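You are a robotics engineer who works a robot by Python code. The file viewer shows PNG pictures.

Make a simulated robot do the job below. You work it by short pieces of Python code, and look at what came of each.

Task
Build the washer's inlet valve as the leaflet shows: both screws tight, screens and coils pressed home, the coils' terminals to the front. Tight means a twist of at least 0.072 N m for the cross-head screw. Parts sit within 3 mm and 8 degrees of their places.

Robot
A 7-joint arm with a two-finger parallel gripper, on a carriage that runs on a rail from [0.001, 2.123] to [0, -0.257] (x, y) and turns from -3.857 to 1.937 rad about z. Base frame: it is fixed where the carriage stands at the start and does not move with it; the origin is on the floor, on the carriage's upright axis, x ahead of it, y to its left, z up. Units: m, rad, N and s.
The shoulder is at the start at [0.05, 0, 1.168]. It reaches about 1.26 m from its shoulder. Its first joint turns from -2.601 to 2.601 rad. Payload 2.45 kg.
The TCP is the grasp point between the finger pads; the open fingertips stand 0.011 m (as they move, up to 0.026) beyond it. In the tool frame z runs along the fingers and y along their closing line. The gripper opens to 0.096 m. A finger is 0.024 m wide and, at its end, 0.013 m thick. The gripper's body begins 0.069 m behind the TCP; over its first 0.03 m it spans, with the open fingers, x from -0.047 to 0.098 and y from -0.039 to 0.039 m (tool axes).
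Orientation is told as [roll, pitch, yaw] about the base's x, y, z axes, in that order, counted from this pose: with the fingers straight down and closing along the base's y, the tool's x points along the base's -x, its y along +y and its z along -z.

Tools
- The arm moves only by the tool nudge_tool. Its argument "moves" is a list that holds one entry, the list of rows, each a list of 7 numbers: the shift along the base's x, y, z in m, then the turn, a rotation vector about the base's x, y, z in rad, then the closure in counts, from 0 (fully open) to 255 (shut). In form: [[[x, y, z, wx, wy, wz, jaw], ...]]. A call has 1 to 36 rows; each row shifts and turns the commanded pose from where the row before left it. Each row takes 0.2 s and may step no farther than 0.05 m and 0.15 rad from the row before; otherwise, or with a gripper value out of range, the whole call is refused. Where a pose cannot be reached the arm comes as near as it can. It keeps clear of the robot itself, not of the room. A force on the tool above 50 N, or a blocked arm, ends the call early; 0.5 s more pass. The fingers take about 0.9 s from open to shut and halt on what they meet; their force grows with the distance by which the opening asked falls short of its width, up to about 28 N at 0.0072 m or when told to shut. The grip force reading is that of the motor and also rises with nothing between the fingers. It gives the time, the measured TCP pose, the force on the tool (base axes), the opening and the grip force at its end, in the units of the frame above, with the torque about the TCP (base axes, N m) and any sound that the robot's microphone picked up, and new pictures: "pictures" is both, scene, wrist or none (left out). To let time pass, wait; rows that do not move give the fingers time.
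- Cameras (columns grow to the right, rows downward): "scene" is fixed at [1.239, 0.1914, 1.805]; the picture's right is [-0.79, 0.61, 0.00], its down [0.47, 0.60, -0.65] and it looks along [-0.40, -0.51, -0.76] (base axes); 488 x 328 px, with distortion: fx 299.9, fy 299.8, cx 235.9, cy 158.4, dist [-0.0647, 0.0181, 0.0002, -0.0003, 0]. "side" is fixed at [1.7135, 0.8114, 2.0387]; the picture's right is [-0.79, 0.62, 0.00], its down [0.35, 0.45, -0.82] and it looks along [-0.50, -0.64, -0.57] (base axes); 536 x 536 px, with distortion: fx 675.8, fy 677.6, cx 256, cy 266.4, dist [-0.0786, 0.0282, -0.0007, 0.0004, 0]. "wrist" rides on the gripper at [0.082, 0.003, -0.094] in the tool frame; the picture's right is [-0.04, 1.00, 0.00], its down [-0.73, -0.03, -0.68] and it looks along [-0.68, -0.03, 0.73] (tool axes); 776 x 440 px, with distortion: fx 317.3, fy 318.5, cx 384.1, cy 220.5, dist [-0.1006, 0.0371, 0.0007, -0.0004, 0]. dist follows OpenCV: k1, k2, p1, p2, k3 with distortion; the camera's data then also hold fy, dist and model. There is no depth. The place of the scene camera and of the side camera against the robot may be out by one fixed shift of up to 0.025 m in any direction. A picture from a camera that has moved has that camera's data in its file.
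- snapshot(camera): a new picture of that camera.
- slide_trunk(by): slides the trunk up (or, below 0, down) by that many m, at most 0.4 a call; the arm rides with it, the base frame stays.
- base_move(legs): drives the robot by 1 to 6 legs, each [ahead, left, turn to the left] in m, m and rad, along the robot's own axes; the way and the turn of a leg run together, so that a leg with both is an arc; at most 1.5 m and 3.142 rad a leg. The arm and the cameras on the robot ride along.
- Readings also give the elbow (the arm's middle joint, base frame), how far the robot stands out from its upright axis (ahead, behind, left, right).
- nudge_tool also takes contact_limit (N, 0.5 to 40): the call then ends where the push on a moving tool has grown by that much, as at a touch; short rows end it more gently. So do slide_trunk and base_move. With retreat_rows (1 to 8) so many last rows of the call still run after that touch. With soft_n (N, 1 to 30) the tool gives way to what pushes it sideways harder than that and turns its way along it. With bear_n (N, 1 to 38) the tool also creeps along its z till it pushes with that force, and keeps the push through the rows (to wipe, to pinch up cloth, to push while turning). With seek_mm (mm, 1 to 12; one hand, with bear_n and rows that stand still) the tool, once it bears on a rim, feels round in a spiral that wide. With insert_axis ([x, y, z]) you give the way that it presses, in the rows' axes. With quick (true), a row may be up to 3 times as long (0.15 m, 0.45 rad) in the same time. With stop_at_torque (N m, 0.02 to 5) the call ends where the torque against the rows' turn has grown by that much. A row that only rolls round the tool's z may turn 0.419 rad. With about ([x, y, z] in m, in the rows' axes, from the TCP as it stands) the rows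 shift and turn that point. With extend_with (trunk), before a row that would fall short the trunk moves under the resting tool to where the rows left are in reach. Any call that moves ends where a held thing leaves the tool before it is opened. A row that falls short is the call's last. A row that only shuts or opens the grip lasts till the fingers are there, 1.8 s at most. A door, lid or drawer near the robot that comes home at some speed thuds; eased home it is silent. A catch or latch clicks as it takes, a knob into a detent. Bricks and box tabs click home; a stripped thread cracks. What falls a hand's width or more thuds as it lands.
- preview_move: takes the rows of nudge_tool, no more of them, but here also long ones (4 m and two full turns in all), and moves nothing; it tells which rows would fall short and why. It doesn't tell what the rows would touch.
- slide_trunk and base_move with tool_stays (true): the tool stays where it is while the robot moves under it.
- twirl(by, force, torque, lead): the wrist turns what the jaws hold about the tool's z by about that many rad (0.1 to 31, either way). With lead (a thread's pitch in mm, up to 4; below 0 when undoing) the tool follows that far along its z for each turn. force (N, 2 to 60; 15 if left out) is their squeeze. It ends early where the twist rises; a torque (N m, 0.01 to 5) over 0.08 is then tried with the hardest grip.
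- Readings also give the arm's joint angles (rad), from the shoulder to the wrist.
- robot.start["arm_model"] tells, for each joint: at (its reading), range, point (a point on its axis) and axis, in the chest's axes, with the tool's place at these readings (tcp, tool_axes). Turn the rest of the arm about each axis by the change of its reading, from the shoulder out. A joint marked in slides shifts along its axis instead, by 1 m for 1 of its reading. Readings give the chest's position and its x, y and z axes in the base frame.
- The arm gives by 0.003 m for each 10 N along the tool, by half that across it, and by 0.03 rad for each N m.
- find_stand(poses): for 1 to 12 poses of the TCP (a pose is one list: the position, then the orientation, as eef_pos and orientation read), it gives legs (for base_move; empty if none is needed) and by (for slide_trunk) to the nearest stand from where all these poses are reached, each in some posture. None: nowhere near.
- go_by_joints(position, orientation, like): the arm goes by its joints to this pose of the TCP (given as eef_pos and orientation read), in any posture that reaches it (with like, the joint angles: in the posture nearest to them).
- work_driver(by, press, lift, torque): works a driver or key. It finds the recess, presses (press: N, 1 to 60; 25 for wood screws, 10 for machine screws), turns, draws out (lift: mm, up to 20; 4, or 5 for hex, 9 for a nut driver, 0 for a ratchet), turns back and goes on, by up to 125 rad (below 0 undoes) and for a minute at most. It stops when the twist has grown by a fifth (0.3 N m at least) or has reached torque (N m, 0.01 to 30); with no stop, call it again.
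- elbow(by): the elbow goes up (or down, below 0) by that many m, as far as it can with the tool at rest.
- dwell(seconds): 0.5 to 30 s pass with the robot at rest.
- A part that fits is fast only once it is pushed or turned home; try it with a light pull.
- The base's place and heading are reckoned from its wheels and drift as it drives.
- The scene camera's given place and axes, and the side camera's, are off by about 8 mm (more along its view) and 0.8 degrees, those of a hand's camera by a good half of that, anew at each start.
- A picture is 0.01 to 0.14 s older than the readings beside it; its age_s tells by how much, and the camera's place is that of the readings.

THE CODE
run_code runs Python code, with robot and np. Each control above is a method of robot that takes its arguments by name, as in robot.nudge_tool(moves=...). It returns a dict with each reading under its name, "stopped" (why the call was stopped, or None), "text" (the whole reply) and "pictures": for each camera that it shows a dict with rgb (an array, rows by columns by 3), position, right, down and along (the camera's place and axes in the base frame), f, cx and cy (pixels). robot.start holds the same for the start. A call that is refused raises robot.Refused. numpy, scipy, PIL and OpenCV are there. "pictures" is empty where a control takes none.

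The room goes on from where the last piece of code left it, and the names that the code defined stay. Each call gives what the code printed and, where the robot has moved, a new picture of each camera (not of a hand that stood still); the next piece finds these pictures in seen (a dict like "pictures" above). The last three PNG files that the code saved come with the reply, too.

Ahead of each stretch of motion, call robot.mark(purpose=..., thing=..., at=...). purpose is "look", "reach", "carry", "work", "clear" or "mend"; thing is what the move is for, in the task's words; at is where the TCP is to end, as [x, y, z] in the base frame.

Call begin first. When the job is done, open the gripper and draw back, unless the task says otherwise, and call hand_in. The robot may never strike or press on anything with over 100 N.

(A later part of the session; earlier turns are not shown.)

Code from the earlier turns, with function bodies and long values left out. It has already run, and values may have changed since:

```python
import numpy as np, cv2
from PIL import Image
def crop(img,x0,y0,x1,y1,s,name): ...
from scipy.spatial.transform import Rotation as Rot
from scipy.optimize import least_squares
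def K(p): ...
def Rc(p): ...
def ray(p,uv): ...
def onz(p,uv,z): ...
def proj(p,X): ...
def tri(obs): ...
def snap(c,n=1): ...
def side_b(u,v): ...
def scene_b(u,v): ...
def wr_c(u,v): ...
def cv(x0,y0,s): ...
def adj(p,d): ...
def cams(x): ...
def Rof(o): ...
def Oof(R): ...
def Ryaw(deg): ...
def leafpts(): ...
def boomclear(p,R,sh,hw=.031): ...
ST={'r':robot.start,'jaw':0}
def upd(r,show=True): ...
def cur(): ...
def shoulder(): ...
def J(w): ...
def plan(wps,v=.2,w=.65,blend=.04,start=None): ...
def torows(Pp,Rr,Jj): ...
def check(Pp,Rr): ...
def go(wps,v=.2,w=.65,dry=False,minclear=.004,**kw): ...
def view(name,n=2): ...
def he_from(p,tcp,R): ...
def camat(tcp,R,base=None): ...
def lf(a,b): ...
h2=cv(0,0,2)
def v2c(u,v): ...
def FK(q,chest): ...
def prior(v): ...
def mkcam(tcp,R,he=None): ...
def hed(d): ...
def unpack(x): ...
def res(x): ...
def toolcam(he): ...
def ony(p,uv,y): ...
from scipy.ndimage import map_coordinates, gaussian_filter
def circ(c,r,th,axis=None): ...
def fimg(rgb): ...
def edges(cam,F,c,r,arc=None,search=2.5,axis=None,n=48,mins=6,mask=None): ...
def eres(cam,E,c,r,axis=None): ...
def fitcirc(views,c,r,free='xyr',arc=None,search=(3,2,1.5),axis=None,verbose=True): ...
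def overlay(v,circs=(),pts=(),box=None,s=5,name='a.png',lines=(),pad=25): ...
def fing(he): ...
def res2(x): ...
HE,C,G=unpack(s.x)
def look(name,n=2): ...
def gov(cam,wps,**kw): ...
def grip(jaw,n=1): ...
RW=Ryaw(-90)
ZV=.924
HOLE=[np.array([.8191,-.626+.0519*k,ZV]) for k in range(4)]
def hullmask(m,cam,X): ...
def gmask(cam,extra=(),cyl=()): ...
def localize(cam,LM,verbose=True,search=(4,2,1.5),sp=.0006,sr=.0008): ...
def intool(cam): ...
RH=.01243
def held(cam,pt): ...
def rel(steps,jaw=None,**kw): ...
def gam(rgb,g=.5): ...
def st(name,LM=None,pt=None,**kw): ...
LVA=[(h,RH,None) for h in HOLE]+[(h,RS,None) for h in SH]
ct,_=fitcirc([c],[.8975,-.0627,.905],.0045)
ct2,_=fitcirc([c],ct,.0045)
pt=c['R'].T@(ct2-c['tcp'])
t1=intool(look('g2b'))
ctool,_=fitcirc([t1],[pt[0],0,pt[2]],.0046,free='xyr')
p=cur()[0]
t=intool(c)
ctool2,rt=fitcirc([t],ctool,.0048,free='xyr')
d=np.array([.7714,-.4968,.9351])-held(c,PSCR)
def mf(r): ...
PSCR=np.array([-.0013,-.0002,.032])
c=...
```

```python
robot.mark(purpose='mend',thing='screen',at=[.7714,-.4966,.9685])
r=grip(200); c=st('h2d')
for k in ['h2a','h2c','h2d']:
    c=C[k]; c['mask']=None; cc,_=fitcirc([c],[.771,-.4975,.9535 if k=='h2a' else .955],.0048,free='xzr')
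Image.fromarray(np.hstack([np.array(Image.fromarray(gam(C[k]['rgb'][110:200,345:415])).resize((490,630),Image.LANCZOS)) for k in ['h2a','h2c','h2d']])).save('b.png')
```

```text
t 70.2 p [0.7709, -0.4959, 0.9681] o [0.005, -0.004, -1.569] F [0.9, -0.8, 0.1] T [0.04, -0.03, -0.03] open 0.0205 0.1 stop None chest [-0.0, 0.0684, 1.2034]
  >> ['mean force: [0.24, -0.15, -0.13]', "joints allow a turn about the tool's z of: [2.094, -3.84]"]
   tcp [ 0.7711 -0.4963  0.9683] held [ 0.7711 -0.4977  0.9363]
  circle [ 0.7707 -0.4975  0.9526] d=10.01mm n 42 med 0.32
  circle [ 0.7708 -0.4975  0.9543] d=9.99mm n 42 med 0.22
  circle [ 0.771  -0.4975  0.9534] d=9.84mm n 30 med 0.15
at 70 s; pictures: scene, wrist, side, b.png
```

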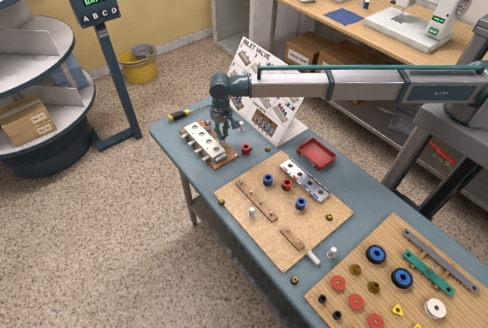

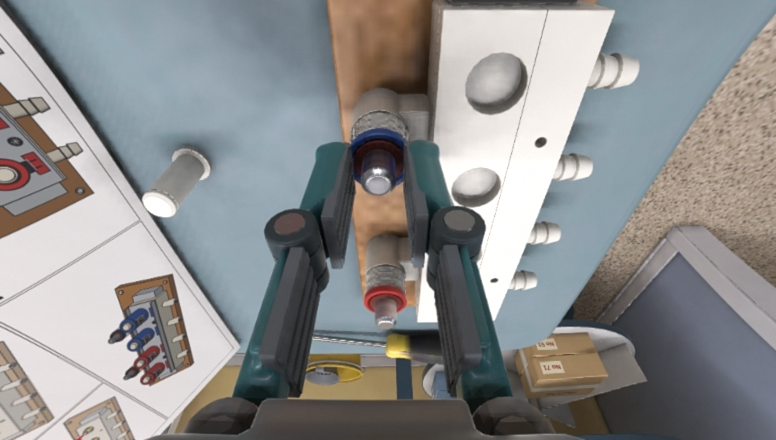

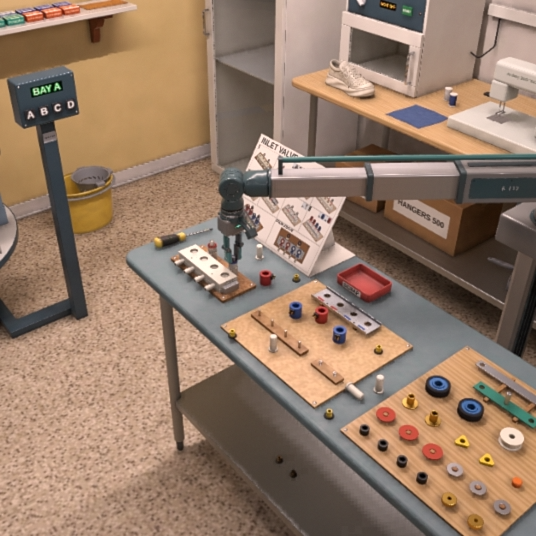

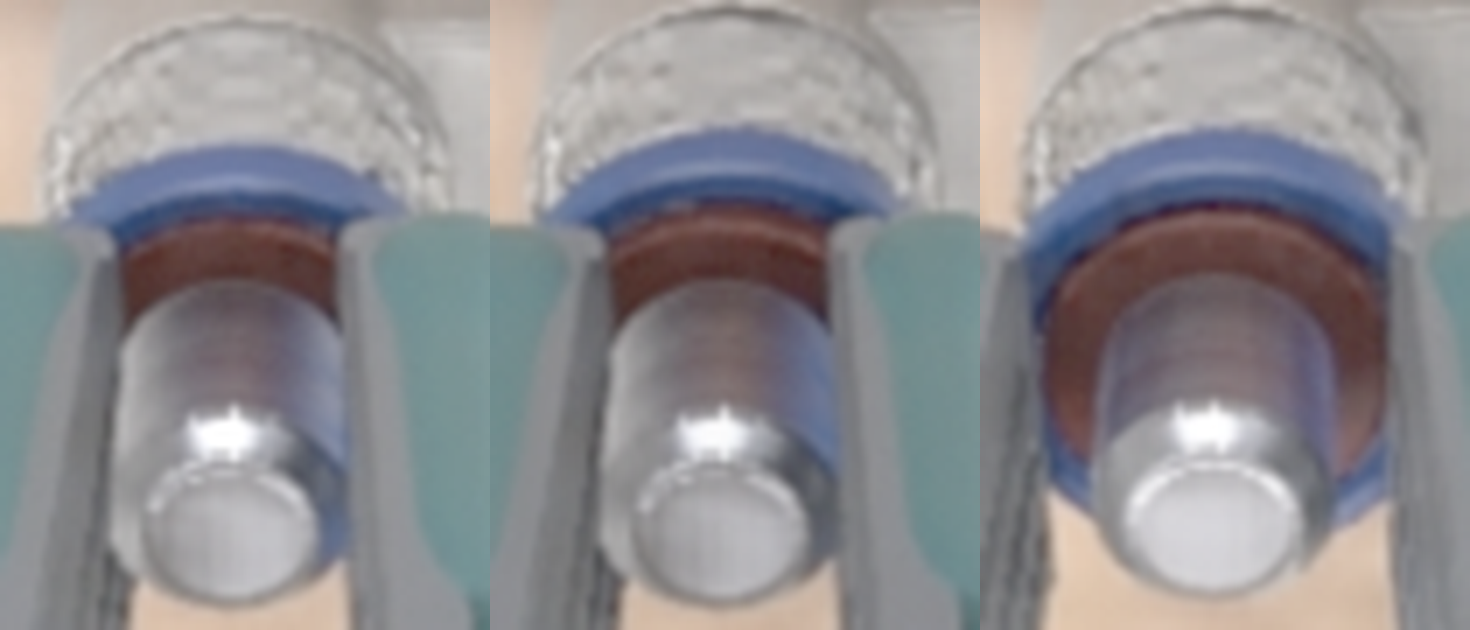

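```python
for k in ['o1','h2','h2a']:
    C[k]['mask']=None
cc,_=fitcirc([C['o1'],C['h2'],C['h2a']],[.7714,-.6006,.9535],.0047,free='xyzr',search=(2,1.5))
robot.mark(purpose='work',thing='screen',at=[.7714,-.4970,.979])
r=rel([((0,-.0008,.016),2)]); c=st('h2e'); c['mask']=None
cc,_=fitcirc([c],[.771,-.4975,.9534],.0048,free='xzr')
r=grip(255)
r=rel([((0,0,-.007),4),((0,0,-.011),4),((0,0,0),3)]); c=st('h2f')
r=rel([((0,0,.018),3,255),((0,0,0),1,200)]); c=st('h2g'); c['mask']=None
cc,_=fitcirc([c],[.771,-.4975,.9534],.0048,free='xzr')
Image.fromarray(np.hstack([np.array(Image.fromarray(gam(C[k]['rgb'][90:180,345:415])).resize((490,630),Image.LANCZOS)) for k in ['h2e','h2f','h2g']])).save('b.png')
```

```text
circle [ 0.7712 -0.6005  0.9542] d=9.77mm n 122 med 0.24
t 71.2 p [0.771, -0.4967, 0.9848] o [0.005, -0.004, -1.569] F [1.0, 0.5, 0.6] T [-0.01, -0.01, 0.0] open 0.0205 0.2 stop None chest [-0.0, 0.0684, 1.2034]
  >> ["joints allow a turn about the tool's z of: [2.094, -3.84]"]
   tcp [ 0.7705 -0.4971  0.9844] held [ 0.7705 -0.4985  0.9524]
  circle [ 0.7709 -0.4975  0.9522] d=9.05mm n 48 med 0.20
t 72.0 p [0.7711, -0.4966, 0.9849] o [0.005, -0.004, -1.569] F [0.5, -0.5, 0.5] T [0.01, -0.01, 0.0] open 0.0001 20.8 stop None chest [-0.0, 0.0684, 1.2034]
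  >> ['mean force: [-0.28, -0.29, -0.23]', "joints allow a turn about the tool's z of: [2.094, -3.84]"]
t 74.3 p [0.7709, -0.4962, 0.9798] o [0.013, -0.009, -1.569] F [2.6, -1.7, 26.1] T [-0.02, -0.11, 0.0] open 0.0001 21.8 stop None chest [-0.0011, 0.0709, 1.2043]
  >> ['mean force: [1.78, -1.49, 26.18]', "joints allow a turn about the tool's z of: [2.094, -3.84]", 'heard: snap']
   tcp [ 0.7701 -0.4967  0.9797] held [ 0.7703 -0.4983  0.9477]
t 75.6 p [0.7716, -0.4972, 0.9839] o [0.0, 0.002, -1.571] F [0.0, -0.4, 0.4] T [0.03, 0.02, 0.0] open 0.021 0.2 stop None chest [-0.0, 0.0696, 1.2055]
  >> ["joints allow a turn about the tool's z of: [2.094, -3.84]"]
   tcp [ 0.7711 -0.4972  0.9843] held [ 0.7709 -0.4984  0.9523]
  circle [ 0.7712 -0.4975  0.9512] d=9.02mm n 48 med 0.20
at 76 s; pictures: scene, wrist, side, b.png
```

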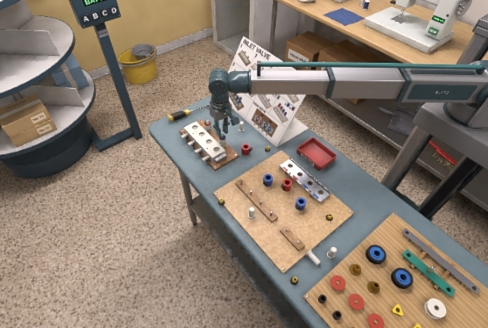

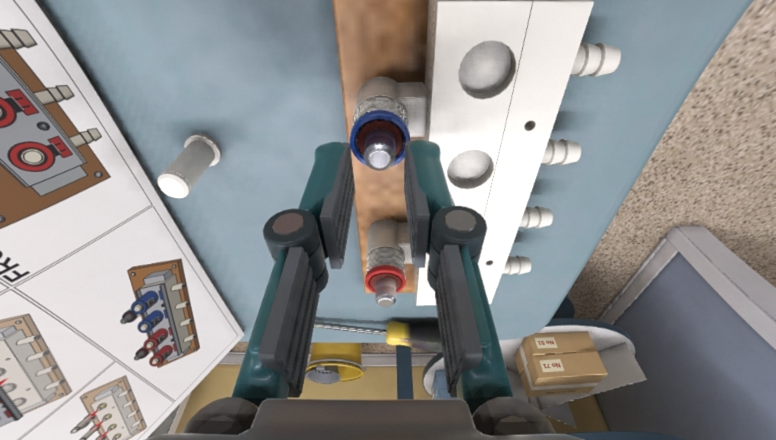

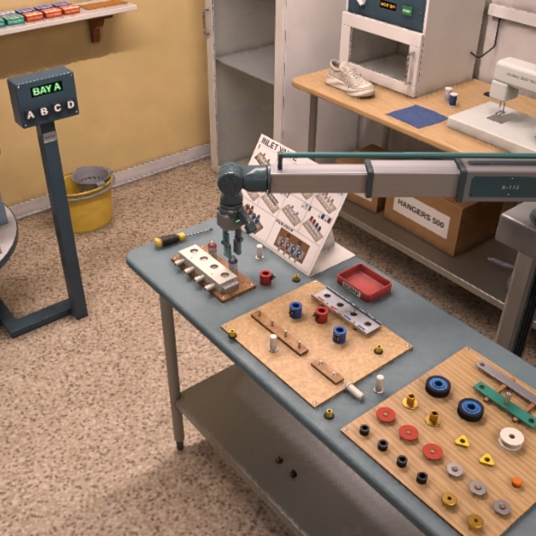

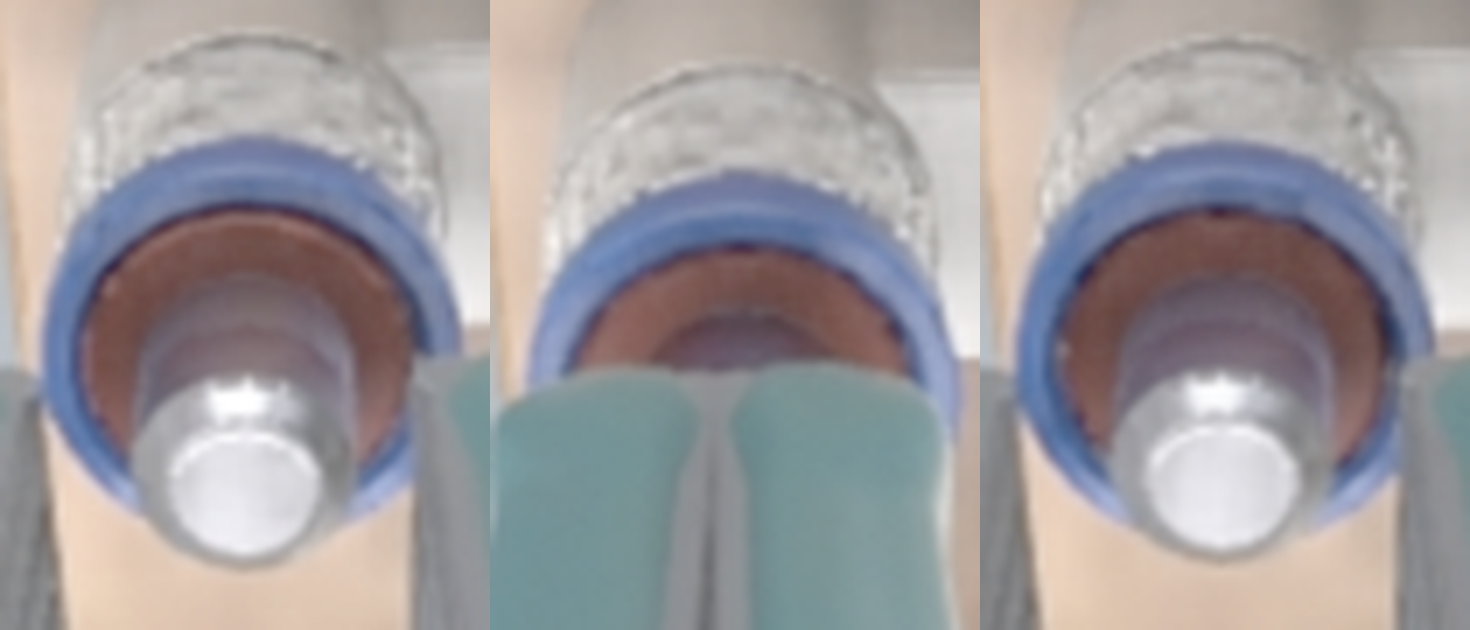

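```python
robot.mark(purpose='work',thing='screen',at=[.7712,-.4966,.968])
r=rel([((0,.0006,-.016),3)])
r=grip(255); c=st('h2h'); fitcirc([intool(c)],[-.0011,0,.0145],.0048,free='xyr')
for dz in [.001,.001,.001]:
    r=rel([((0,0,dz),1),((0,0,0),3)]); c=st('h2i')
    if mf(r)[2]<-1.6: break
fitcirc([intool(c)],[-.0011,0,.0145],.0048,free='xyr')
```

```text
t 76.6 p [0.7702, -0.4984, 0.9689] o [0.0, 0.002, -1.571] F [-0.8, 0.3, 0.4] T [0.04, -0.01, -0.02] open 0.021 0.0 stop None chest [-0.0, 0.0695, 1.2056]
  >> ["joints allow a turn about the tool's z of: [2.094, -3.84]"]
t 77.6 p [0.7706, -0.4984, 0.9689] o [0.0, 0.002, -1.569] F [1.3, -0.5, -0.2] T [0.0, 0.03, -0.01] open 0.0136 27.5 stop None chest [0.0001, 0.0695, 1.2056]
  >> ['mean force: [0.68, -0.22, 0.04]', "joints allow a turn about the tool's z of: [2.094, -3.84]"]
   tcp [ 0.7715 -0.4972  0.969 ] held [ 0.7713 -0.4985  0.937 ]
  circle [-0.0003 -0.0005  0.0145] d=10.66mm n 24 med 0.65
t 78.5 p [0.7708, -0.4961, 0.9695] o [0.0, 0.002, -1.571] F [1.3, -0.8, 0.2] T [-0.05, -0.02, -0.02] open 0.0136 27.8 stop None chest [0.0001, 0.0695, 1.2056]
  >> ['mean force: [1.33, -0.24, 0.13]', "joints allow a turn about the tool's z of: [2.094, -3.84]", 'heard: pop']
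   tcp [ 0.7709 -0.4968  0.9703] held [ 0.7707 -0.4981  0.9383]
t 79.4 p [0.7709, -0.497, 0.9711] o [0.0, 0.002, -1.571] F [0.8, 0.0, -0.5] T [-0.03, -0.01, 0.01] open 0.0136 28.5 stop None chest [0.0001, 0.0695, 1.2056]
  >> ['mean force: [0.62, -0.49, -0.23]', "joints allow a turn about the tool's z of: [2.094, -3.84]"]
   tcp [ 0.771  -0.4969  0.971 ] held [ 0.7708 -0.4981  0.939 ]
t 80.3 p [0.7708, -0.4964, 0.973] o [0.0, 0.002, -1.571] F [0.0, -1.1, 0.1] T [-0.02, 0.0, 0.01] open 0.0136 27.8 stop None chest [-0.0, 0.0695, 1.2056]
  >> ['mean force: [0.14, -0.16, 0.05]', "joints allow a turn about the tool's z of: [2.094, -3.84]"]
   tcp [ 0.7711 -0.497   0.972 ] held [ 0.7709 -0.4982  0.94  ]
  circle [-0.0004 -0.0004  0.0145] d=10.64mm n 25 med 0.30
at 80 s; pictures: scene, wrist, side
```

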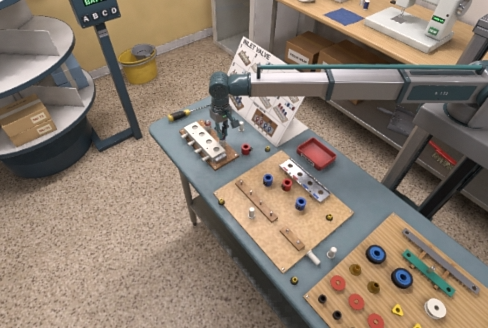

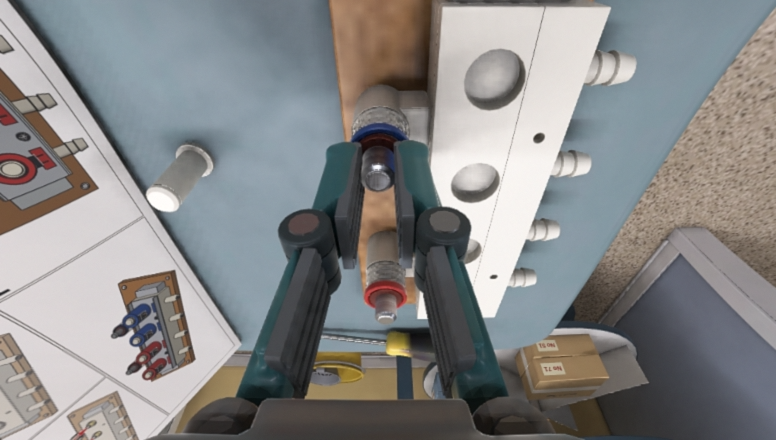

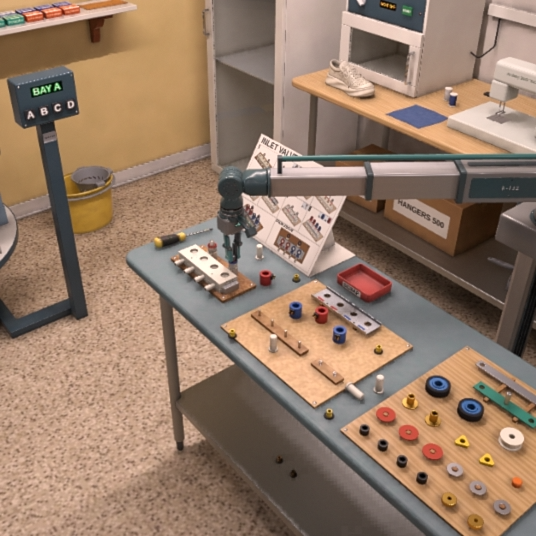

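```python
robot.mark(purpose='mend',thing='screen',at=[.7712,-.4966,.970])
r=rel([((0,.0003,.008),2),((0,0,-.006),2),((0,0,-.0045),3),((0,0,0),1)]); c=st('h2j')
r=grip(200)
robot.mark(purpose='work',thing='screen',at=[.7712,-.4966,.980])
r=rel([((0,0,.015),2)]); r=grip(255); c=st('h2k')
dz=.9797-c['tcp'][2]
r=rel([((0,0,dz-.001),4),((0,0,-.011),4),((0,0,0),2)]); c=st('h2l')
```

```text
t 82.1 p [0.7718, -0.4963, 0.9706] o [0.0, 0.002, -1.571] F [0.9, 0.5, 0.4] T [0.05, 0.01, -0.01] open 0.0136 28.4 stop None chest [-0.0, 0.0696, 1.2056]
  >> ["joints allow a turn about the tool's z of: [2.094, -3.84]"]
   tcp [ 0.771  -0.497   0.9702] held [ 0.7708 -0.4982  0.9382]
t 82.7 p [0.7705, -0.4967, 0.9689] o [0.0, 0.002, -1.571] F [-0.2, 0.6, -0.4] T [0.03, -0.03, -0.01] open 0.0203 0.1 stop None chest [-0.0, 0.0695, 1.2056]
  >> ['mean force: [0.19, -0.18, 0.31]', "joints allow a turn about the tool's z of: [2.094, -3.84]"]
t 83.6 p [0.7715, -0.4973, 0.9838] o [0.0, 0.002, -1.571] F [0.1, -0.1, 0.4] T [0.03, -0.02, 0.0] open 0.0203 0.1 stop None chest [-0.0001, 0.0696, 1.2056]
  >> ["joints allow a turn about the tool's z of: [2.094, -3.84]"]
t 84.3 p [0.7715, -0.4973, 0.9839] o [0.0, 0.002, -1.571] F [-0.2, 0.5, -0.2] T [0.0, -0.01, 0.02] open 0.0 20.4 stop None chest [-0.0, 0.0695, 1.2056]
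  >> ['mean force: [-0.02, -0.12, 0.35]', "joints allow a turn about the tool's z of: [2.094, -3.84]"]
   tcp [ 0.7708 -0.497   0.9839] held [ 0.7707 -0.4983  0.9519]
t 86.4 p [0.7712, -0.4972, 0.9788] o [0.009, -0.005, -1.572] F [3.6, -3.2, 24.5] T [-0.03, -0.08, 0.0] open 0.0 22.1 stop None chest [-0.0029, 0.0707, 1.2046]
  >> ['mean force: [2.68, -2.37, 23.98]', "joints allow a turn about the tool's z of: [2.094, -3.84]", 'heard: snap']
   tcp [ 0.771  -0.4961  0.9796] held [ 0.7711 -0.4975  0.9476]
at 86 s; pictures: scene, wrist, side
```

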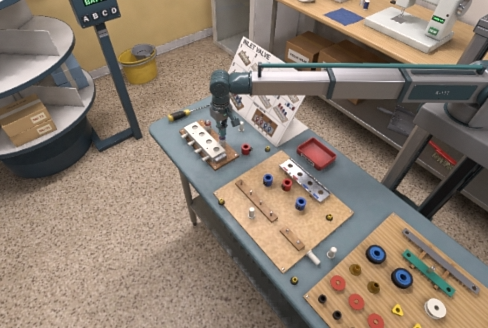

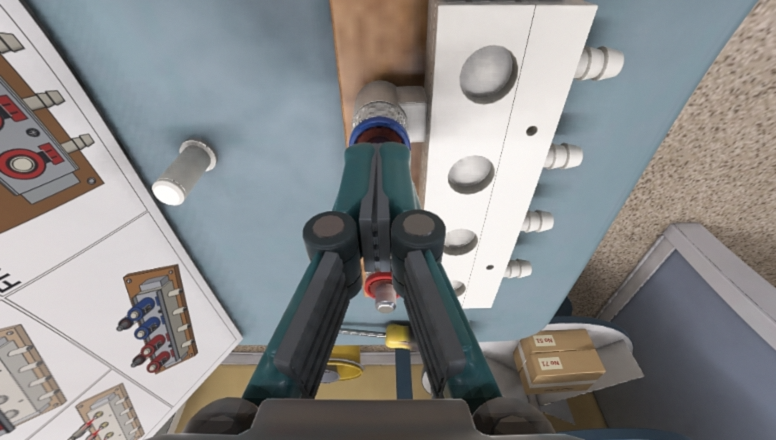

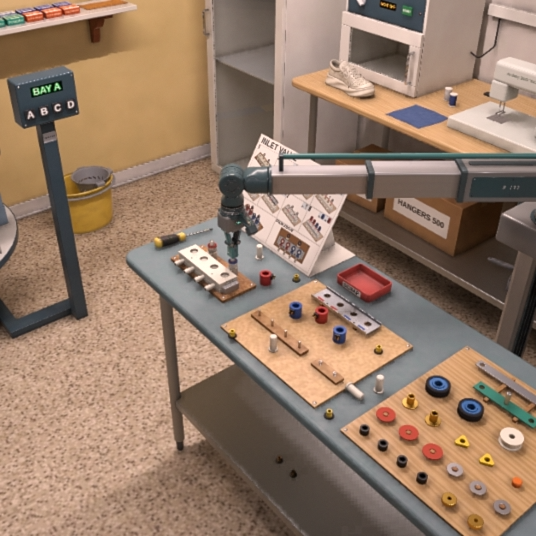

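```python
robot.mark(purpose='work',thing='screen',at=[.7712,-.6003,.980])
r=rel([((0,0,.022),2),((0,-.02,.003),1),((0,-.0638,0),2),((0,-.02,-.003),1),((0,0,-.004),1)]); c=st('h1r')
d=np.array([.7712,-.6000,.9797])-c['tcp']; print(d)
r=rel([((d[0],d[1],d[2]+.002),1),((0,0,-.003),2),((0,0,-.011),4),((0,0,0),2)]); c=st('h1s')
```

```text
t 88.4 p [0.7724, -0.6004, 0.9866] o [0.002, 0.002, -1.571] F [-0.5, 0.1, 0.5] T [0.01, 0.02, 0.0] open 0.0 20.1 stop None chest [-0.0001, 0.0702, 1.2051]
  >> ["joints allow a turn about the tool's z of: [2.094, -3.84]"]
   tcp [ 0.7714 -0.6004  0.9869] held [ 0.7712 -0.6016  0.9549]
[-0.00021715  0.00037088 -0.00721571]
t 90.2 p [0.771, -0.6, 0.9793] o [0.007, -0.002, -1.571] F [1.1, -1.3, 26.1] T [0.01, -0.04, -0.03] open 0.0 22.2 stop None chest [-0.0022, 0.0713, 1.2059]
  >> ['mean force: [0.43, -0.81, 25.46]', "joints allow a turn about the tool's z of: [2.094, -3.84]", 'heard: snap']
   tcp [ 0.7706 -0.5994  0.9796] held [ 0.7706 -0.6009  0.9476]
at 90 s; pictures: scene, wrist, side
```

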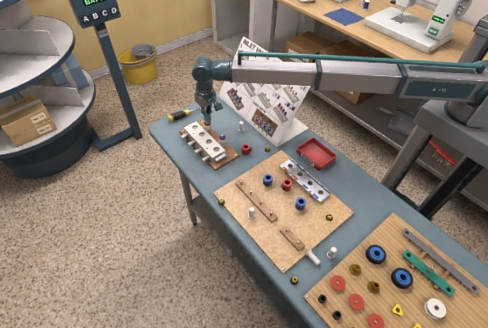

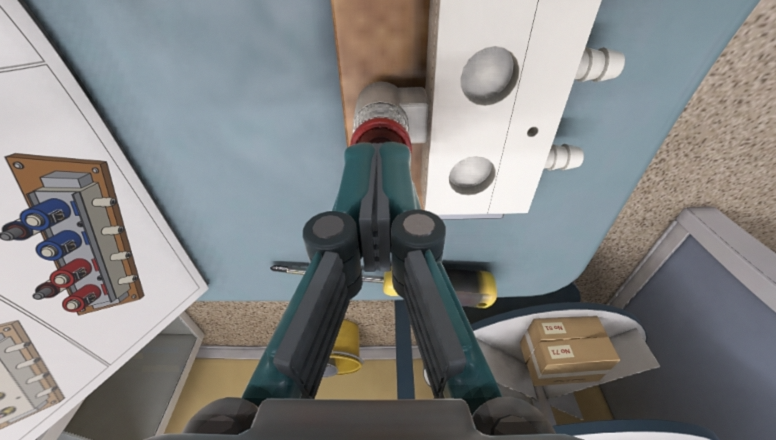

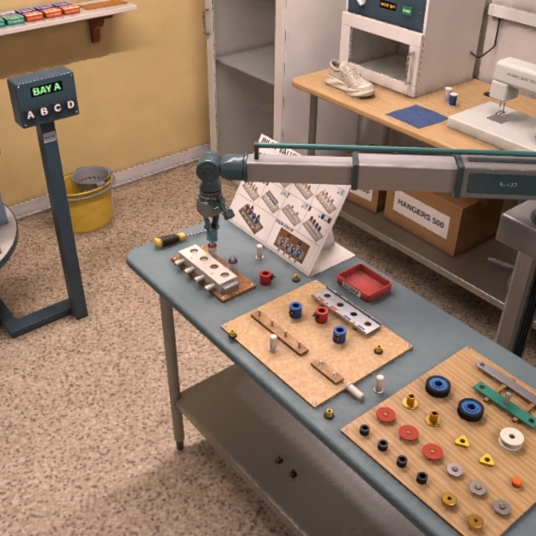

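```python
for k in ['v0','v3','v4','v5']: C[k]['mask']=None
ct,rt=fitcirc([C['v3'],C['v0'],C['v5']],G['diaA'],.003,free='xyzr',search=(1.5,1))
ims=[]
v=C['v3']
cb,rb=fitcirc([v],[ct[0],ct[1],.8845],.0115,free='zr',arc=[(0,100)],search=(2,1.5))
co,ro=fitcirc([v],ct,.006,free='zr',arc=[(180,80)],search=(2,1.5))
overlay(v,[(ct,rt),(cb,rb),(co,ro)],s=14,pad=12,name='a.png')
c=C['h1']; fitcirc([c],HOLE[1]-[0,0,.006],.0122,free='z',arc=[(180,50)],search=(2,1.5))
c=C['h2']; fitcirc([c],HOLE[3]-[0,0,.006],.0122,free='z',arc=[(180,50)],search=(2,1.5))
overlay(C['g2'],[],box=[400,320,460,375],s=14,name='b.png')
overlay(C['v4'],[],box=[515,185,575,240],s=14,name='c.png')
print(tri([(C['g2'],(429,355)),(C['v4'],h2(1093,441))]))
```

```text
circle [ 0.6374 -0.3715  0.8967] d=6.26mm n 116 med 0.16
  circle [ 0.6374 -0.3715  0.8822] d=24.05mm n 27 med 0.15
  circle [ 0.6374 -0.3715  0.8935] d=13.71mm n 13 med 0.31
a.png box [158, 9, 219, 73] s 14
  circle [ 0.8191 -0.5741  0.9172] d=24.40mm n 8 med 0.13
  circle [ 0.8191 -0.4703  0.9174] d=24.40mm n 11 med 0.23
b.png box [400, 320, 460, 375] s 14
c.png box [515, 185, 575, 240] s 14
(array([ 0.93413093, -0.27923762,  0.90267661]), [array([0.7, 0.7]), array([-0.8, -0.6])])
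at 90 s; pictures: a.png, b.png, c.png
```

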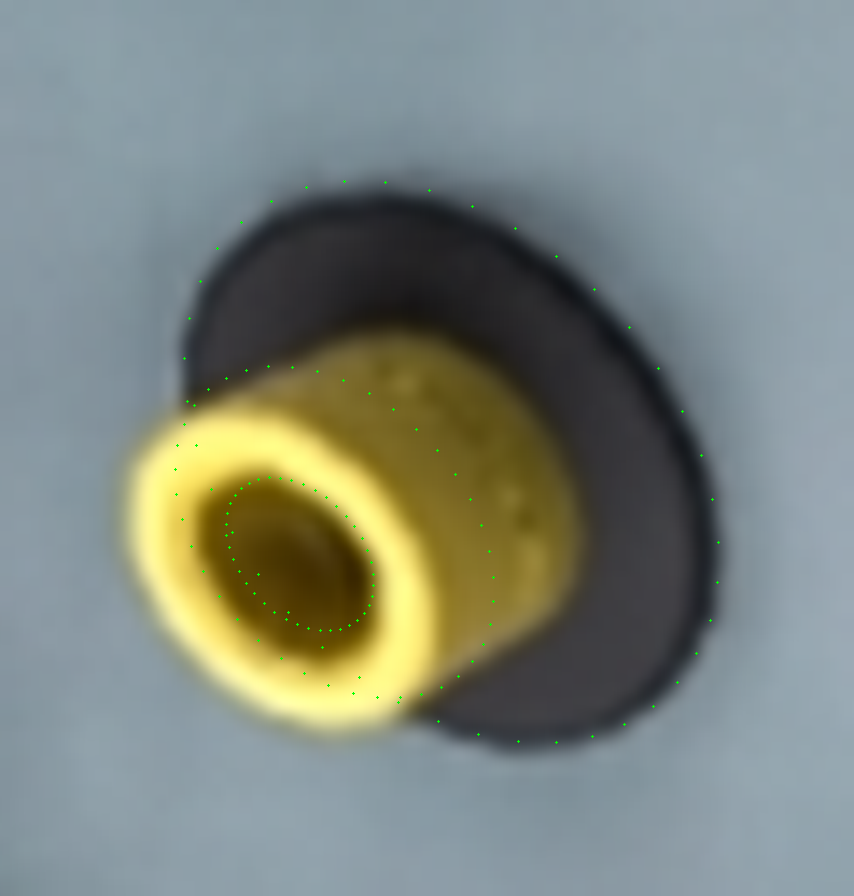

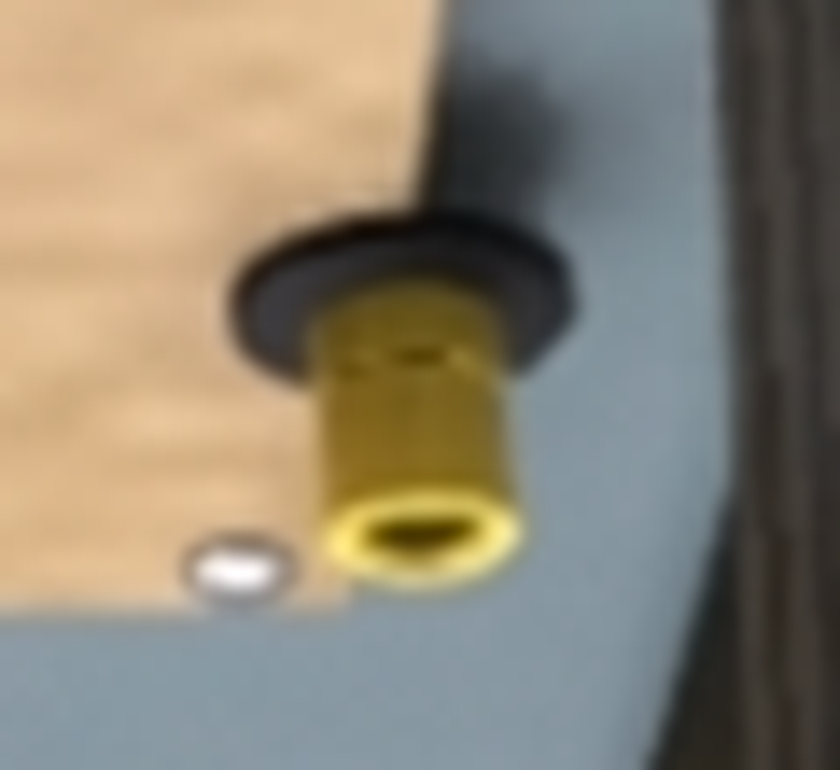

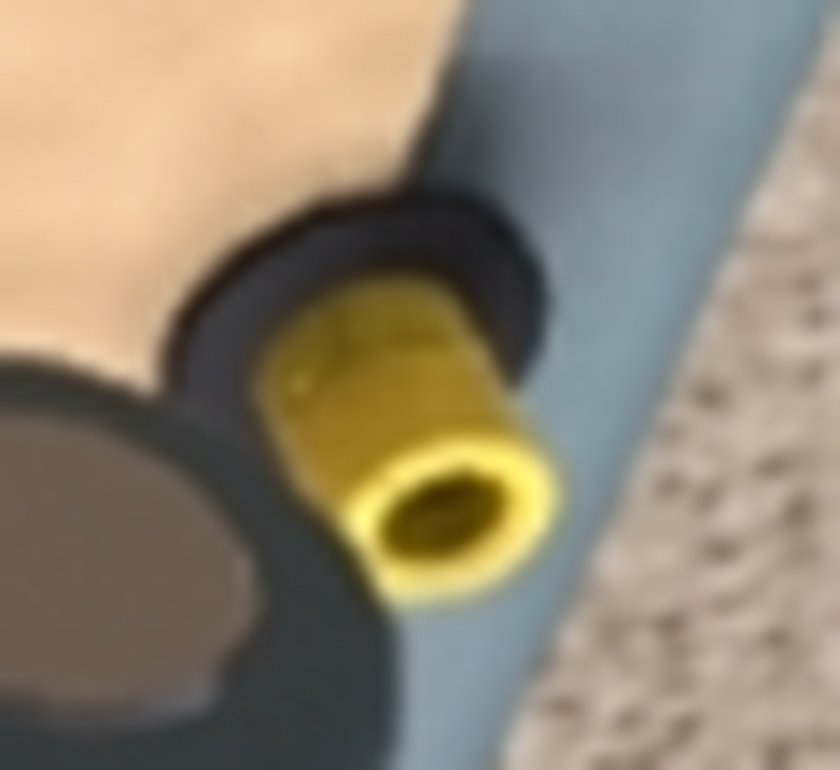

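```python
def ledges(cam,F,a,b,search=2.5,n=30,mins=8,mask=None):
    tt=np.linspace(0,1,n); X=a+tt[:,None]*(b-a); ok=(X-cam['position'])@cam['along']>.03; tt=tt[ok]; X=X[ok]
    if not len(tt): return np.zeros((0,5))
    uv=proj(cam,X); tg=proj(cam,X+(b-a)*.001)-uv; tg/=np.linalg.norm(tg,axis=1)[:,None]; nr=np.c_[tg[:,1],-tg[:,0]]
    ss=np.arange(-search-.5,search+.51,.25); Q=uv[:,None]+nr[:,None]*ss[None,:,None]
    pr=np.stack([map_coordinates(F[...,k],[Q[...,1],Q[...,0]],order=3,mode='nearest',prefilter=False) for k in range(3)],-1)
    g=np.linalg.norm(pr[:,4:]-pr[:,:-4],axis=-1); sg=ss[2:-2]; out=[]
    for i in range(len(tt)):
        if not(2<uv[i,0]<F.shape[1]-3 and 2<uv[i,1]<F.shape[0]-3): continue
        if mask is not None and mask[int(uv[i,1]),int(uv[i,0])]: continue
        j=np.argmax(g[i])
        if j<=0 or j>=len(sg)-1 or g[i,j]<mins: continue
        a_,b_,c_=g[i,j-1:j+2]; off=sg[j]+.125*(a_-c_)/(a_-2*b_+c_-1e-9); out.append([tt[i],*(uv[i]+nr[i]*off),*nr[i]])
    return np.array(out).reshape(-1,5)
def lres(cam,E,a,b): return ((proj(cam,a+E[:,:1]*(b-a))-E[:,1:3])*E[:,3:5]).sum(1) if len(E) else np.zeros(0)
def fitline(views,a,b,dirn,search=(3,2),both=True):
    a=np.array(a,float);b=np.array(b,float);dirn=np.array(dirn,float);x=np.zeros(2)
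    for s_ in search:
        Es=[ledges(v,v['F'],a+x[0]*dirn,b+x[1]*dirn,s_,mask=v.get('mask')) for v in views]
        s=least_squares(lambda y:np.concatenate([lres(v,E,a+y[0]*dirn,b+y[1]*dirn) for v,E in zip(views,Es)]),x,x_scale=.001,loss='cauchy',f_scale=.3); x=s.x
    print('  line',(a+x[0]*dirn).round(4),(b+x[1]*dirn).round(4),'n',len(s.fun),'med %.2f'%np.median(np.abs(s.fun))); return a+x[0]*dirn,b+x[1]*dirn
vs=[C[k] for k in ['h1','h1s','o1','h2','h2k','h2a']]
for v in vs: gmask(v)
LN=[fitline(vs,[.7957,-.65,ZV],[.7957,-.446,ZV],[1,0,0]),fitline(vs,[.8573,-.65,ZV],[.8573,-.446,ZV],[1,0,0]),fitline(vs,[.798,-.443,ZV],[.855,-.443,ZV],[0,1,0]),fitline(vs,[.798,-.6526,ZV],[.855,-.6526,ZV],[0,1,0])]
def localize(cam,LM,verbose=True,search=(4,2,1.5),sp=.0006,sr=.0008,lines=None):
    lines=LN if lines is None else lines
    p0,Rr=cam.get('prior',(cam['tcp'],cam['R'])); cam['prior']=(p0,Rr); x=np.zeros(6)
    mk=lambda x: mkcam(p0+x[:3],Rot.from_rotvec(x[3:]).as_matrix()@Rr)
    for s_ in search:
        q=mk(x); Es=[edges(q,cam['F'],c_,r_,a_,min(s_,max(1.5,.6*r_*317/np.linalg.norm(c_-q['position']))),n=48 if r_>.004 else 16,mask=cam.get('mask')) for c_,r_,a_ in LM]
        Ls=[ledges(q,cam['F'],a,b,s_,n=int(8+np.linalg.norm(b-a)*120),mask=cam.get('mask')) for a,b in lines]
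        def f(x):
            q=mk(x); return np.concatenate([eres(q,E,l[0],l[1])/.35 for E,l in zip(Es,LM)]+[lres(q,E,*l)/.4 for E,l in zip(Ls,lines)]+[x[:3]/sp,x[3:]/sr])
        s=least_squares(f,x,x_scale=.001,loss='cauchy' if s_<3 else 'soft_l1',f_scale=1.5); x=s.x
    cam.update(mk(x)); md=lambda e: round(float(np.median(np.abs(e))),2) if len(e) else None
    if verbose: print('  loc d',(x*1000).round(2),'n',[len(E) for E in Es+Ls],'med',[md(eres(cam,E,l[0],l[1])) for E,l in zip(Es,LM)]+[md(lres(cam,E,*l)) for E,l in zip(Ls,lines)],'tcp',cam['tcp'].round(4))
    return cam
def goff(off,wps,**kw):
    """like go, when the commanded pose lies off the measured one (after a press)"""
    p,R=cur(); Pp,Rr,Jj=plan(wps,kw.pop('v',.2),kw.pop('w',.65),start=(p+np.array(off),R)); rows=torows(Pp,Rr,Jj); c=check(Pp[2:],Rr[2:]); assert c[0]>.004 and c[1]<1.054,c
    for i in range(0,len(rows),36):
        r=robot.nudge_tool(moves=[rows[i:i+36]],**kw); upd(r,show=(i+36>=len(rows) or r['stopped'] is not None)); ST['jaw']=rows[i:i+36][-1][6]
        if r['stopped']: break
    return r
robot.mark(purpose='reach',thing='diaphragm',at=[.637,-.3715,.916])
goff([0,0,-.012],[((.771,-.600,1.005),RW,255,.12),((.66,-.40,1.0),RW,180),((.637,-.3715,.975),RW,180),((.637,-.3715,.945),RW,None,.1)])
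c=look('d1'); gmask(c); ct,rt=fitcirc([c],[.637,-.3715,.898],.006,free='xyr'); cb,rb=fitcirc([c],[ct[0],ct[1],.8835],.0118,free='zr',arc=[(0,100)])
overlay(c,[(ct,rt),(cb,rb)],s=8,pad=30)
```

```text
line [ 0.7953 -0.65    0.924 ] [ 0.7954 -0.446   0.924 ] n 67 med 0.17
  line [ 0.8571 -0.65    0.924 ] [ 0.8572 -0.446   0.924 ] n 98 med 0.07
  line [ 0.798  -0.4436  0.924 ] [ 0.855  -0.4436  0.924 ] n 60 med 0.07
  line [ 0.798  -0.6534  0.924 ] [ 0.855  -0.6528  0.924 ] n 27 med 0.10
t 93.3 p [0.6374, -0.3713, 0.9446] o [-0.005, 0.0, -1.569] F [0.5, -0.3, -0.6] T [-0.01, -0.03, 0.04] open 0.0283 0.0 stop None chest [-0.0, 0.0686, 1.2042]
  >> ["joints allow a turn about the tool's z of: [2.094, -3.84]"]
  circle [ 0.6371 -0.3717  0.898 ] d=10.37mm n 42 med 0.40
  circle [ 0.6371 -0.3717  0.8787] d=20.70mm n 17 med 0.34
a.png box [330, 75, 431, 183] s 8
at 93 s; pictures: scene, wrist, side, a.png
```

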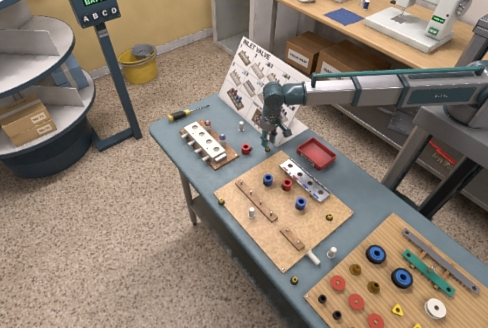

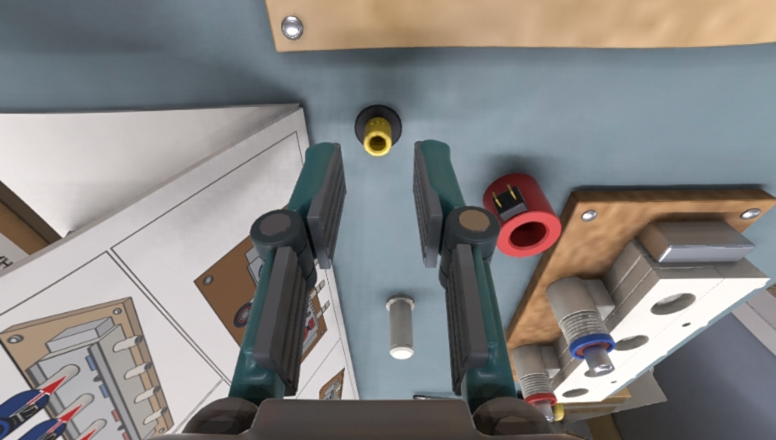

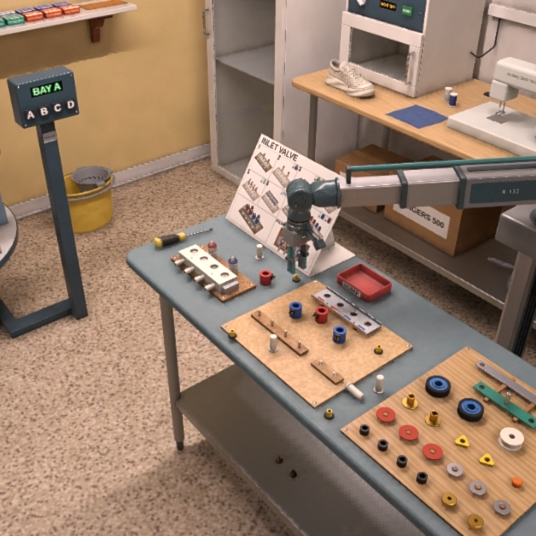

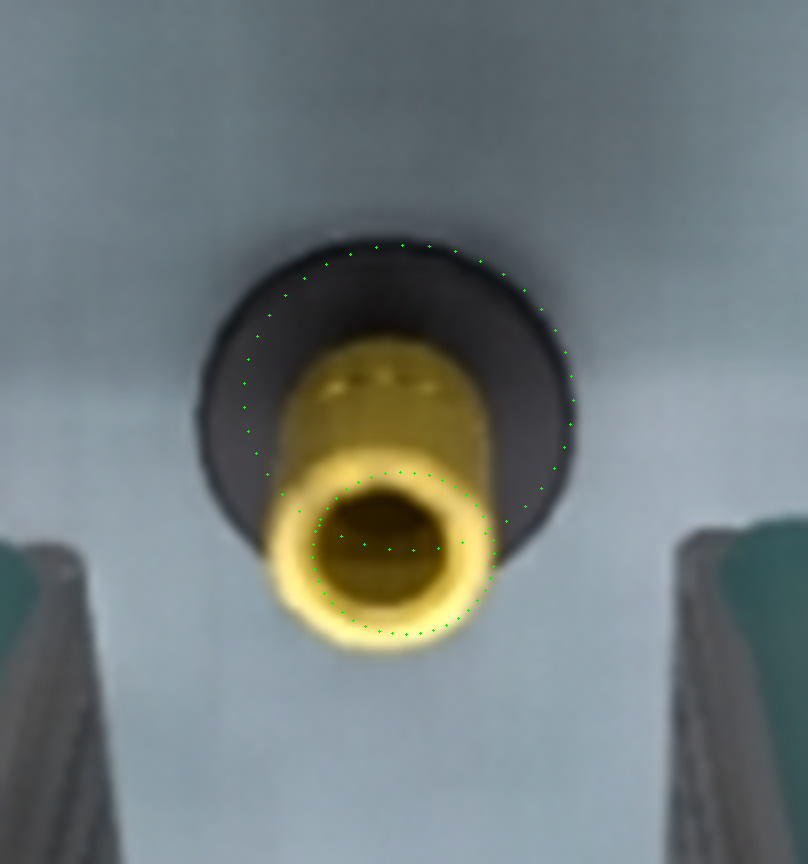

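```python
def arcs_th(cam,c,arc,n=40,axis=None):
    th=np.linspace(0,2*np.pi,n,endpoint=False)
    if arc is None: return th
    X=circ(c,1,th,axis)-c; t0=th[np.argmax(X@(cam['position']-np.array(c)))]; keep=np.zeros(n,bool)
    for a,h in arc: keep|=np.abs((np.degrees(th-t0)-a+180)%360-180)<=h
    return th[keep]
def findpart(cam,model,c0,rng=.004,free='xy',verbose=True,axis=None,step=.0004):
    """model: list of (dz along axis, r, arc) relative to c0"""
    c0=np.array(c0,float); F=cam['F']; ax=np.array([0,0,1.]) if axis is None else np.array(axis,float); mask=cam.get('mask')
    UV=[];NR=[];XX=[]
    for dz,r,arc in model:
        th=arcs_th(cam,c0+dz*ax,arc,axis=axis); X=circ(c0+dz*ax,r,th,axis); uv=proj(cam,X); tg=proj(cam,circ(c0+dz*ax,r,th+.01,axis))-uv; tg/=np.linalg.norm(tg,axis=1)[:,None]
        XX.append(X);NR.append(np.c_[tg[:,1],-tg[:,0]])
    X=np.vstack(XX);NR=np.vstack(NR); best=(-1,None)
    gs=np.arange(-rng,rng+1e-9,step) if rng>0 else [0.]
    for dx in gs:
        for dy in gs:
            uv=proj(cam,X+[dx,dy,0]); a=uv+NR*.8; b=uv-NR*.8
            g=np.sqrt(sum((map_coordinates(F[...,k],[a[:,1],a[:,0]],order=1,mode='nearest')-map_coordinates(F[...,k],[b[:,1],b[:,0]],order=1,mode='nearest'))**2 for k in range(3)))
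            g=np.sqrt(g)
            if mask is not None:
                m=mask[np.clip(uv[:,1].astype(int),0,F.shape[0]-1),np.clip(uv[:,0].astype(int),0,F.shape[1]-1)]>0; g[m]=3
            if g.mean()>best[0]: best=(g.mean(),np.array([dx,dy,0]))
    x=c0+best[1]; idx=['xyz'.index(k) for k in free]
    for sr in (1.5,1.2):
        Es=[edges(cam,F,x+dz*ax,r,arc,sr,axis,mask=mask) for dz,r,arc in model]
        def f(y):
            xx=x.copy(); xx[idx]=y; return np.concatenate([eres(cam,E,xx+m[0]*ax,m[1],axis) for E,m in zip(Es,model)])
        s=least_squares(f,x[idx],x_scale=.001,loss='cauchy',f_scale=.4); x[idx]=s.x
    if verbose: print('  part',x.round(4),'score %.1f'%best[0],'n',[len(E) for E in Es],'med',[round(float(np.median(eres(cam,E,x+m[0]*ax,m[1],axis))),2) if len(E) else None for E,m in zip(Es,model)])
    return x
def mcirc(model,x,axis=None):
    ax=np.array([0,0,1.]) if axis is None else np.array(axis); return [(x+m[0]*ax,m[1],axis) for m in model]
c=C['d1']
ct,rt=fitcirc([c],[.6358,-.3717,.898],.0064,search=(1.5,1)); ci,ri=fitcirc([c],ct,.0037,search=(1.5,1)); cb,rb=fitcirc([c],[ct[0],ct[1],.8835],.012,free='zr',arc=[(0,110)],search=(2,1.5))
overlay(c,[(ct,rt),(ci,ri),(cb,rb)],s=10,pad=10)
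print(tri([(c,proj(c,ct)[0]),(C['v3'],cv(158,9,14)(285,568))]))
```

```text
circle [ 0.6359 -0.3716  0.898 ] d=12.56mm n 48 med 0.14
  circle [ 0.6358 -0.3713  0.898 ] d=7.77mm n 48 med 0.08
  circle [ 0.6359 -0.3716  0.8815] d=23.64mm n 29 med 0.09
a.png box [344, 94, 411, 165] s 10
(array([ 0.63590031, -0.37234782,  0.89607567]), [array([ 0.2, -0.5]), array([-0.1,  0.4])])
at 93 s; pictures: a.png
```

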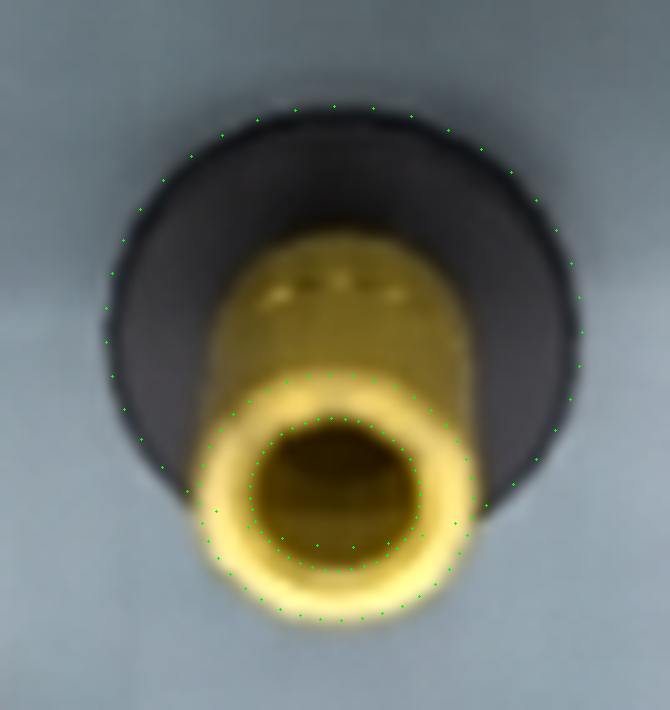

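```python
TIP=.026
MDIA=[(0,.00625,None),(0,.0039,None),(-.0165,.0118,[(0,110)])]
MDIAT=[(0,.00625,[(0,50),(180,50)]),(0,.0039,None),(.0165,.0118,[(0,28)])]   # in the tool frame (z down)
def pick(cam,xy,ztcp,jaw=255,R=None,v=.06):
    p,_=cur(); d=p-cam['tcp']; tgt=np.array([xy[0],xy[1],ztcp])+d
    mid=np.array([tgt[0],tgt[1],(p[2]+tgt[2])/2])
    Pp,Rr,Jj=plan([(mid,R,None,v*1.3),(tgt,R,None,v)]); rows=torows(Pp,Rr,Jj); c=check(Pp,Rr); assert c[0]>.004 and c[1]<1.054,c
    rows+=[[0,0,0,0,0,0,rows[-1][6]],[0,0,0,0,0,0,jaw]]
    r=robot.nudge_tool(moves=[rows]); ST['jaw']=jaw; return upd(r)
def dia_in_hand(cam,ztop):
    t=intool(cam); zt=cam['tcp'][2]-ztop
    x=findpart(t,MDIAT,[0,0,zt],rng=.003); return t,x
ZT=.8805
c=C['d1']; x=findpart(c,MDIA,[.636,-.372,ZT+.0165])
pick(c,x,x[2]-.007+TIP)
c=look('d1a'); t,xt=dia_in_hand(c,x[2]); overlay(t,mcirc(MDIAT,xt),s=8,name='a.png')
PD=xt+[0,0,.0165]
robot.mark(purpose='carry',thing='diaphragm',at=[.819,-.626,.953])
def hover_over(target,pt,zb,R=None):
    R=RW if R is None else R; return np.array([target[0],target[1],zb])-R@np.array(pt)
p=cur()[0]; h=hover_over(HOLE[0],PD,ZV+.005)
go([(p+[0,0,.075],RW,None,.15),((.80,-.46,1.005),RW,None),((h[0],h[1],.995),RW,None),(h,RW,None,.07)])
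c=st('d1b',pt=PD,extra=[(PD,.012,-.003)]); localize(c,LVA); t=intool(c); findpart(t,MDIAT,xt,rng=.001)
overlay(c,[(HOLE[0],RH),(HOLE[1],RH),(held(c,PD),.0118)],s=6,name='b.png')
```

```text
part [ 0.6358 -0.3719  0.897 ] score 10.0 n [48, 48, 29] med [0.06, 0.06, 0.06]
t 95.4 p [0.6364, -0.3724, 0.916] o [-0.005, 0.0, -1.569] F [0.2, 0.3, 0.4] T [-0.04, -0.05, -0.03] open 0.0128 27.6 stop None chest [-0.0, 0.0685, 1.2042]
  >> ['mean force: [-0.01, 0.18, 0.05]', "joints allow a turn about the tool's z of: [2.094, -3.84]"]
  part [ 0.0004 -0.0001  0.0196] score 5.8 n [25, 44, 7] med [-0.25, 0.02, -0.08]
a.png box [326, 102, 431, 212] s 8
t 99.0 p [0.8182, -0.6257, 0.9657] o [0.003, 0.004, -1.57] F [-0.4, 0.0, 0.4] T [-0.02, -0.01, -0.01] open 0.0128 28.1 stop None chest [-0.0, 0.0685, 1.2042]
  >> ["joints allow a turn about the tool's z of: [2.094, -3.84]"]
   tcp [ 0.8183 -0.625   0.9663] held [ 0.8183 -0.6245  0.9302]
  loc d [-0.12  0.98  1.04 -0.19 -0.05  0.67] n [13, 31, 0, 0, 16, 0, 8, 10, 0, 2] med [0.09, 0.15, None, None, 0.46, None, 0.13, 0.07, None, 0.49] tcp [ 0.8183 -0.625   0.9663]
  part [ 0.0004 -0.0002  0.0196] score 5.7 n [19, 33, 7] med [-0.43, -0.11, 0.06]
b.png box [315, 0, 436, 200] s 6
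at 99 s; pictures: scene, wrist, side, a.png, b.png
```

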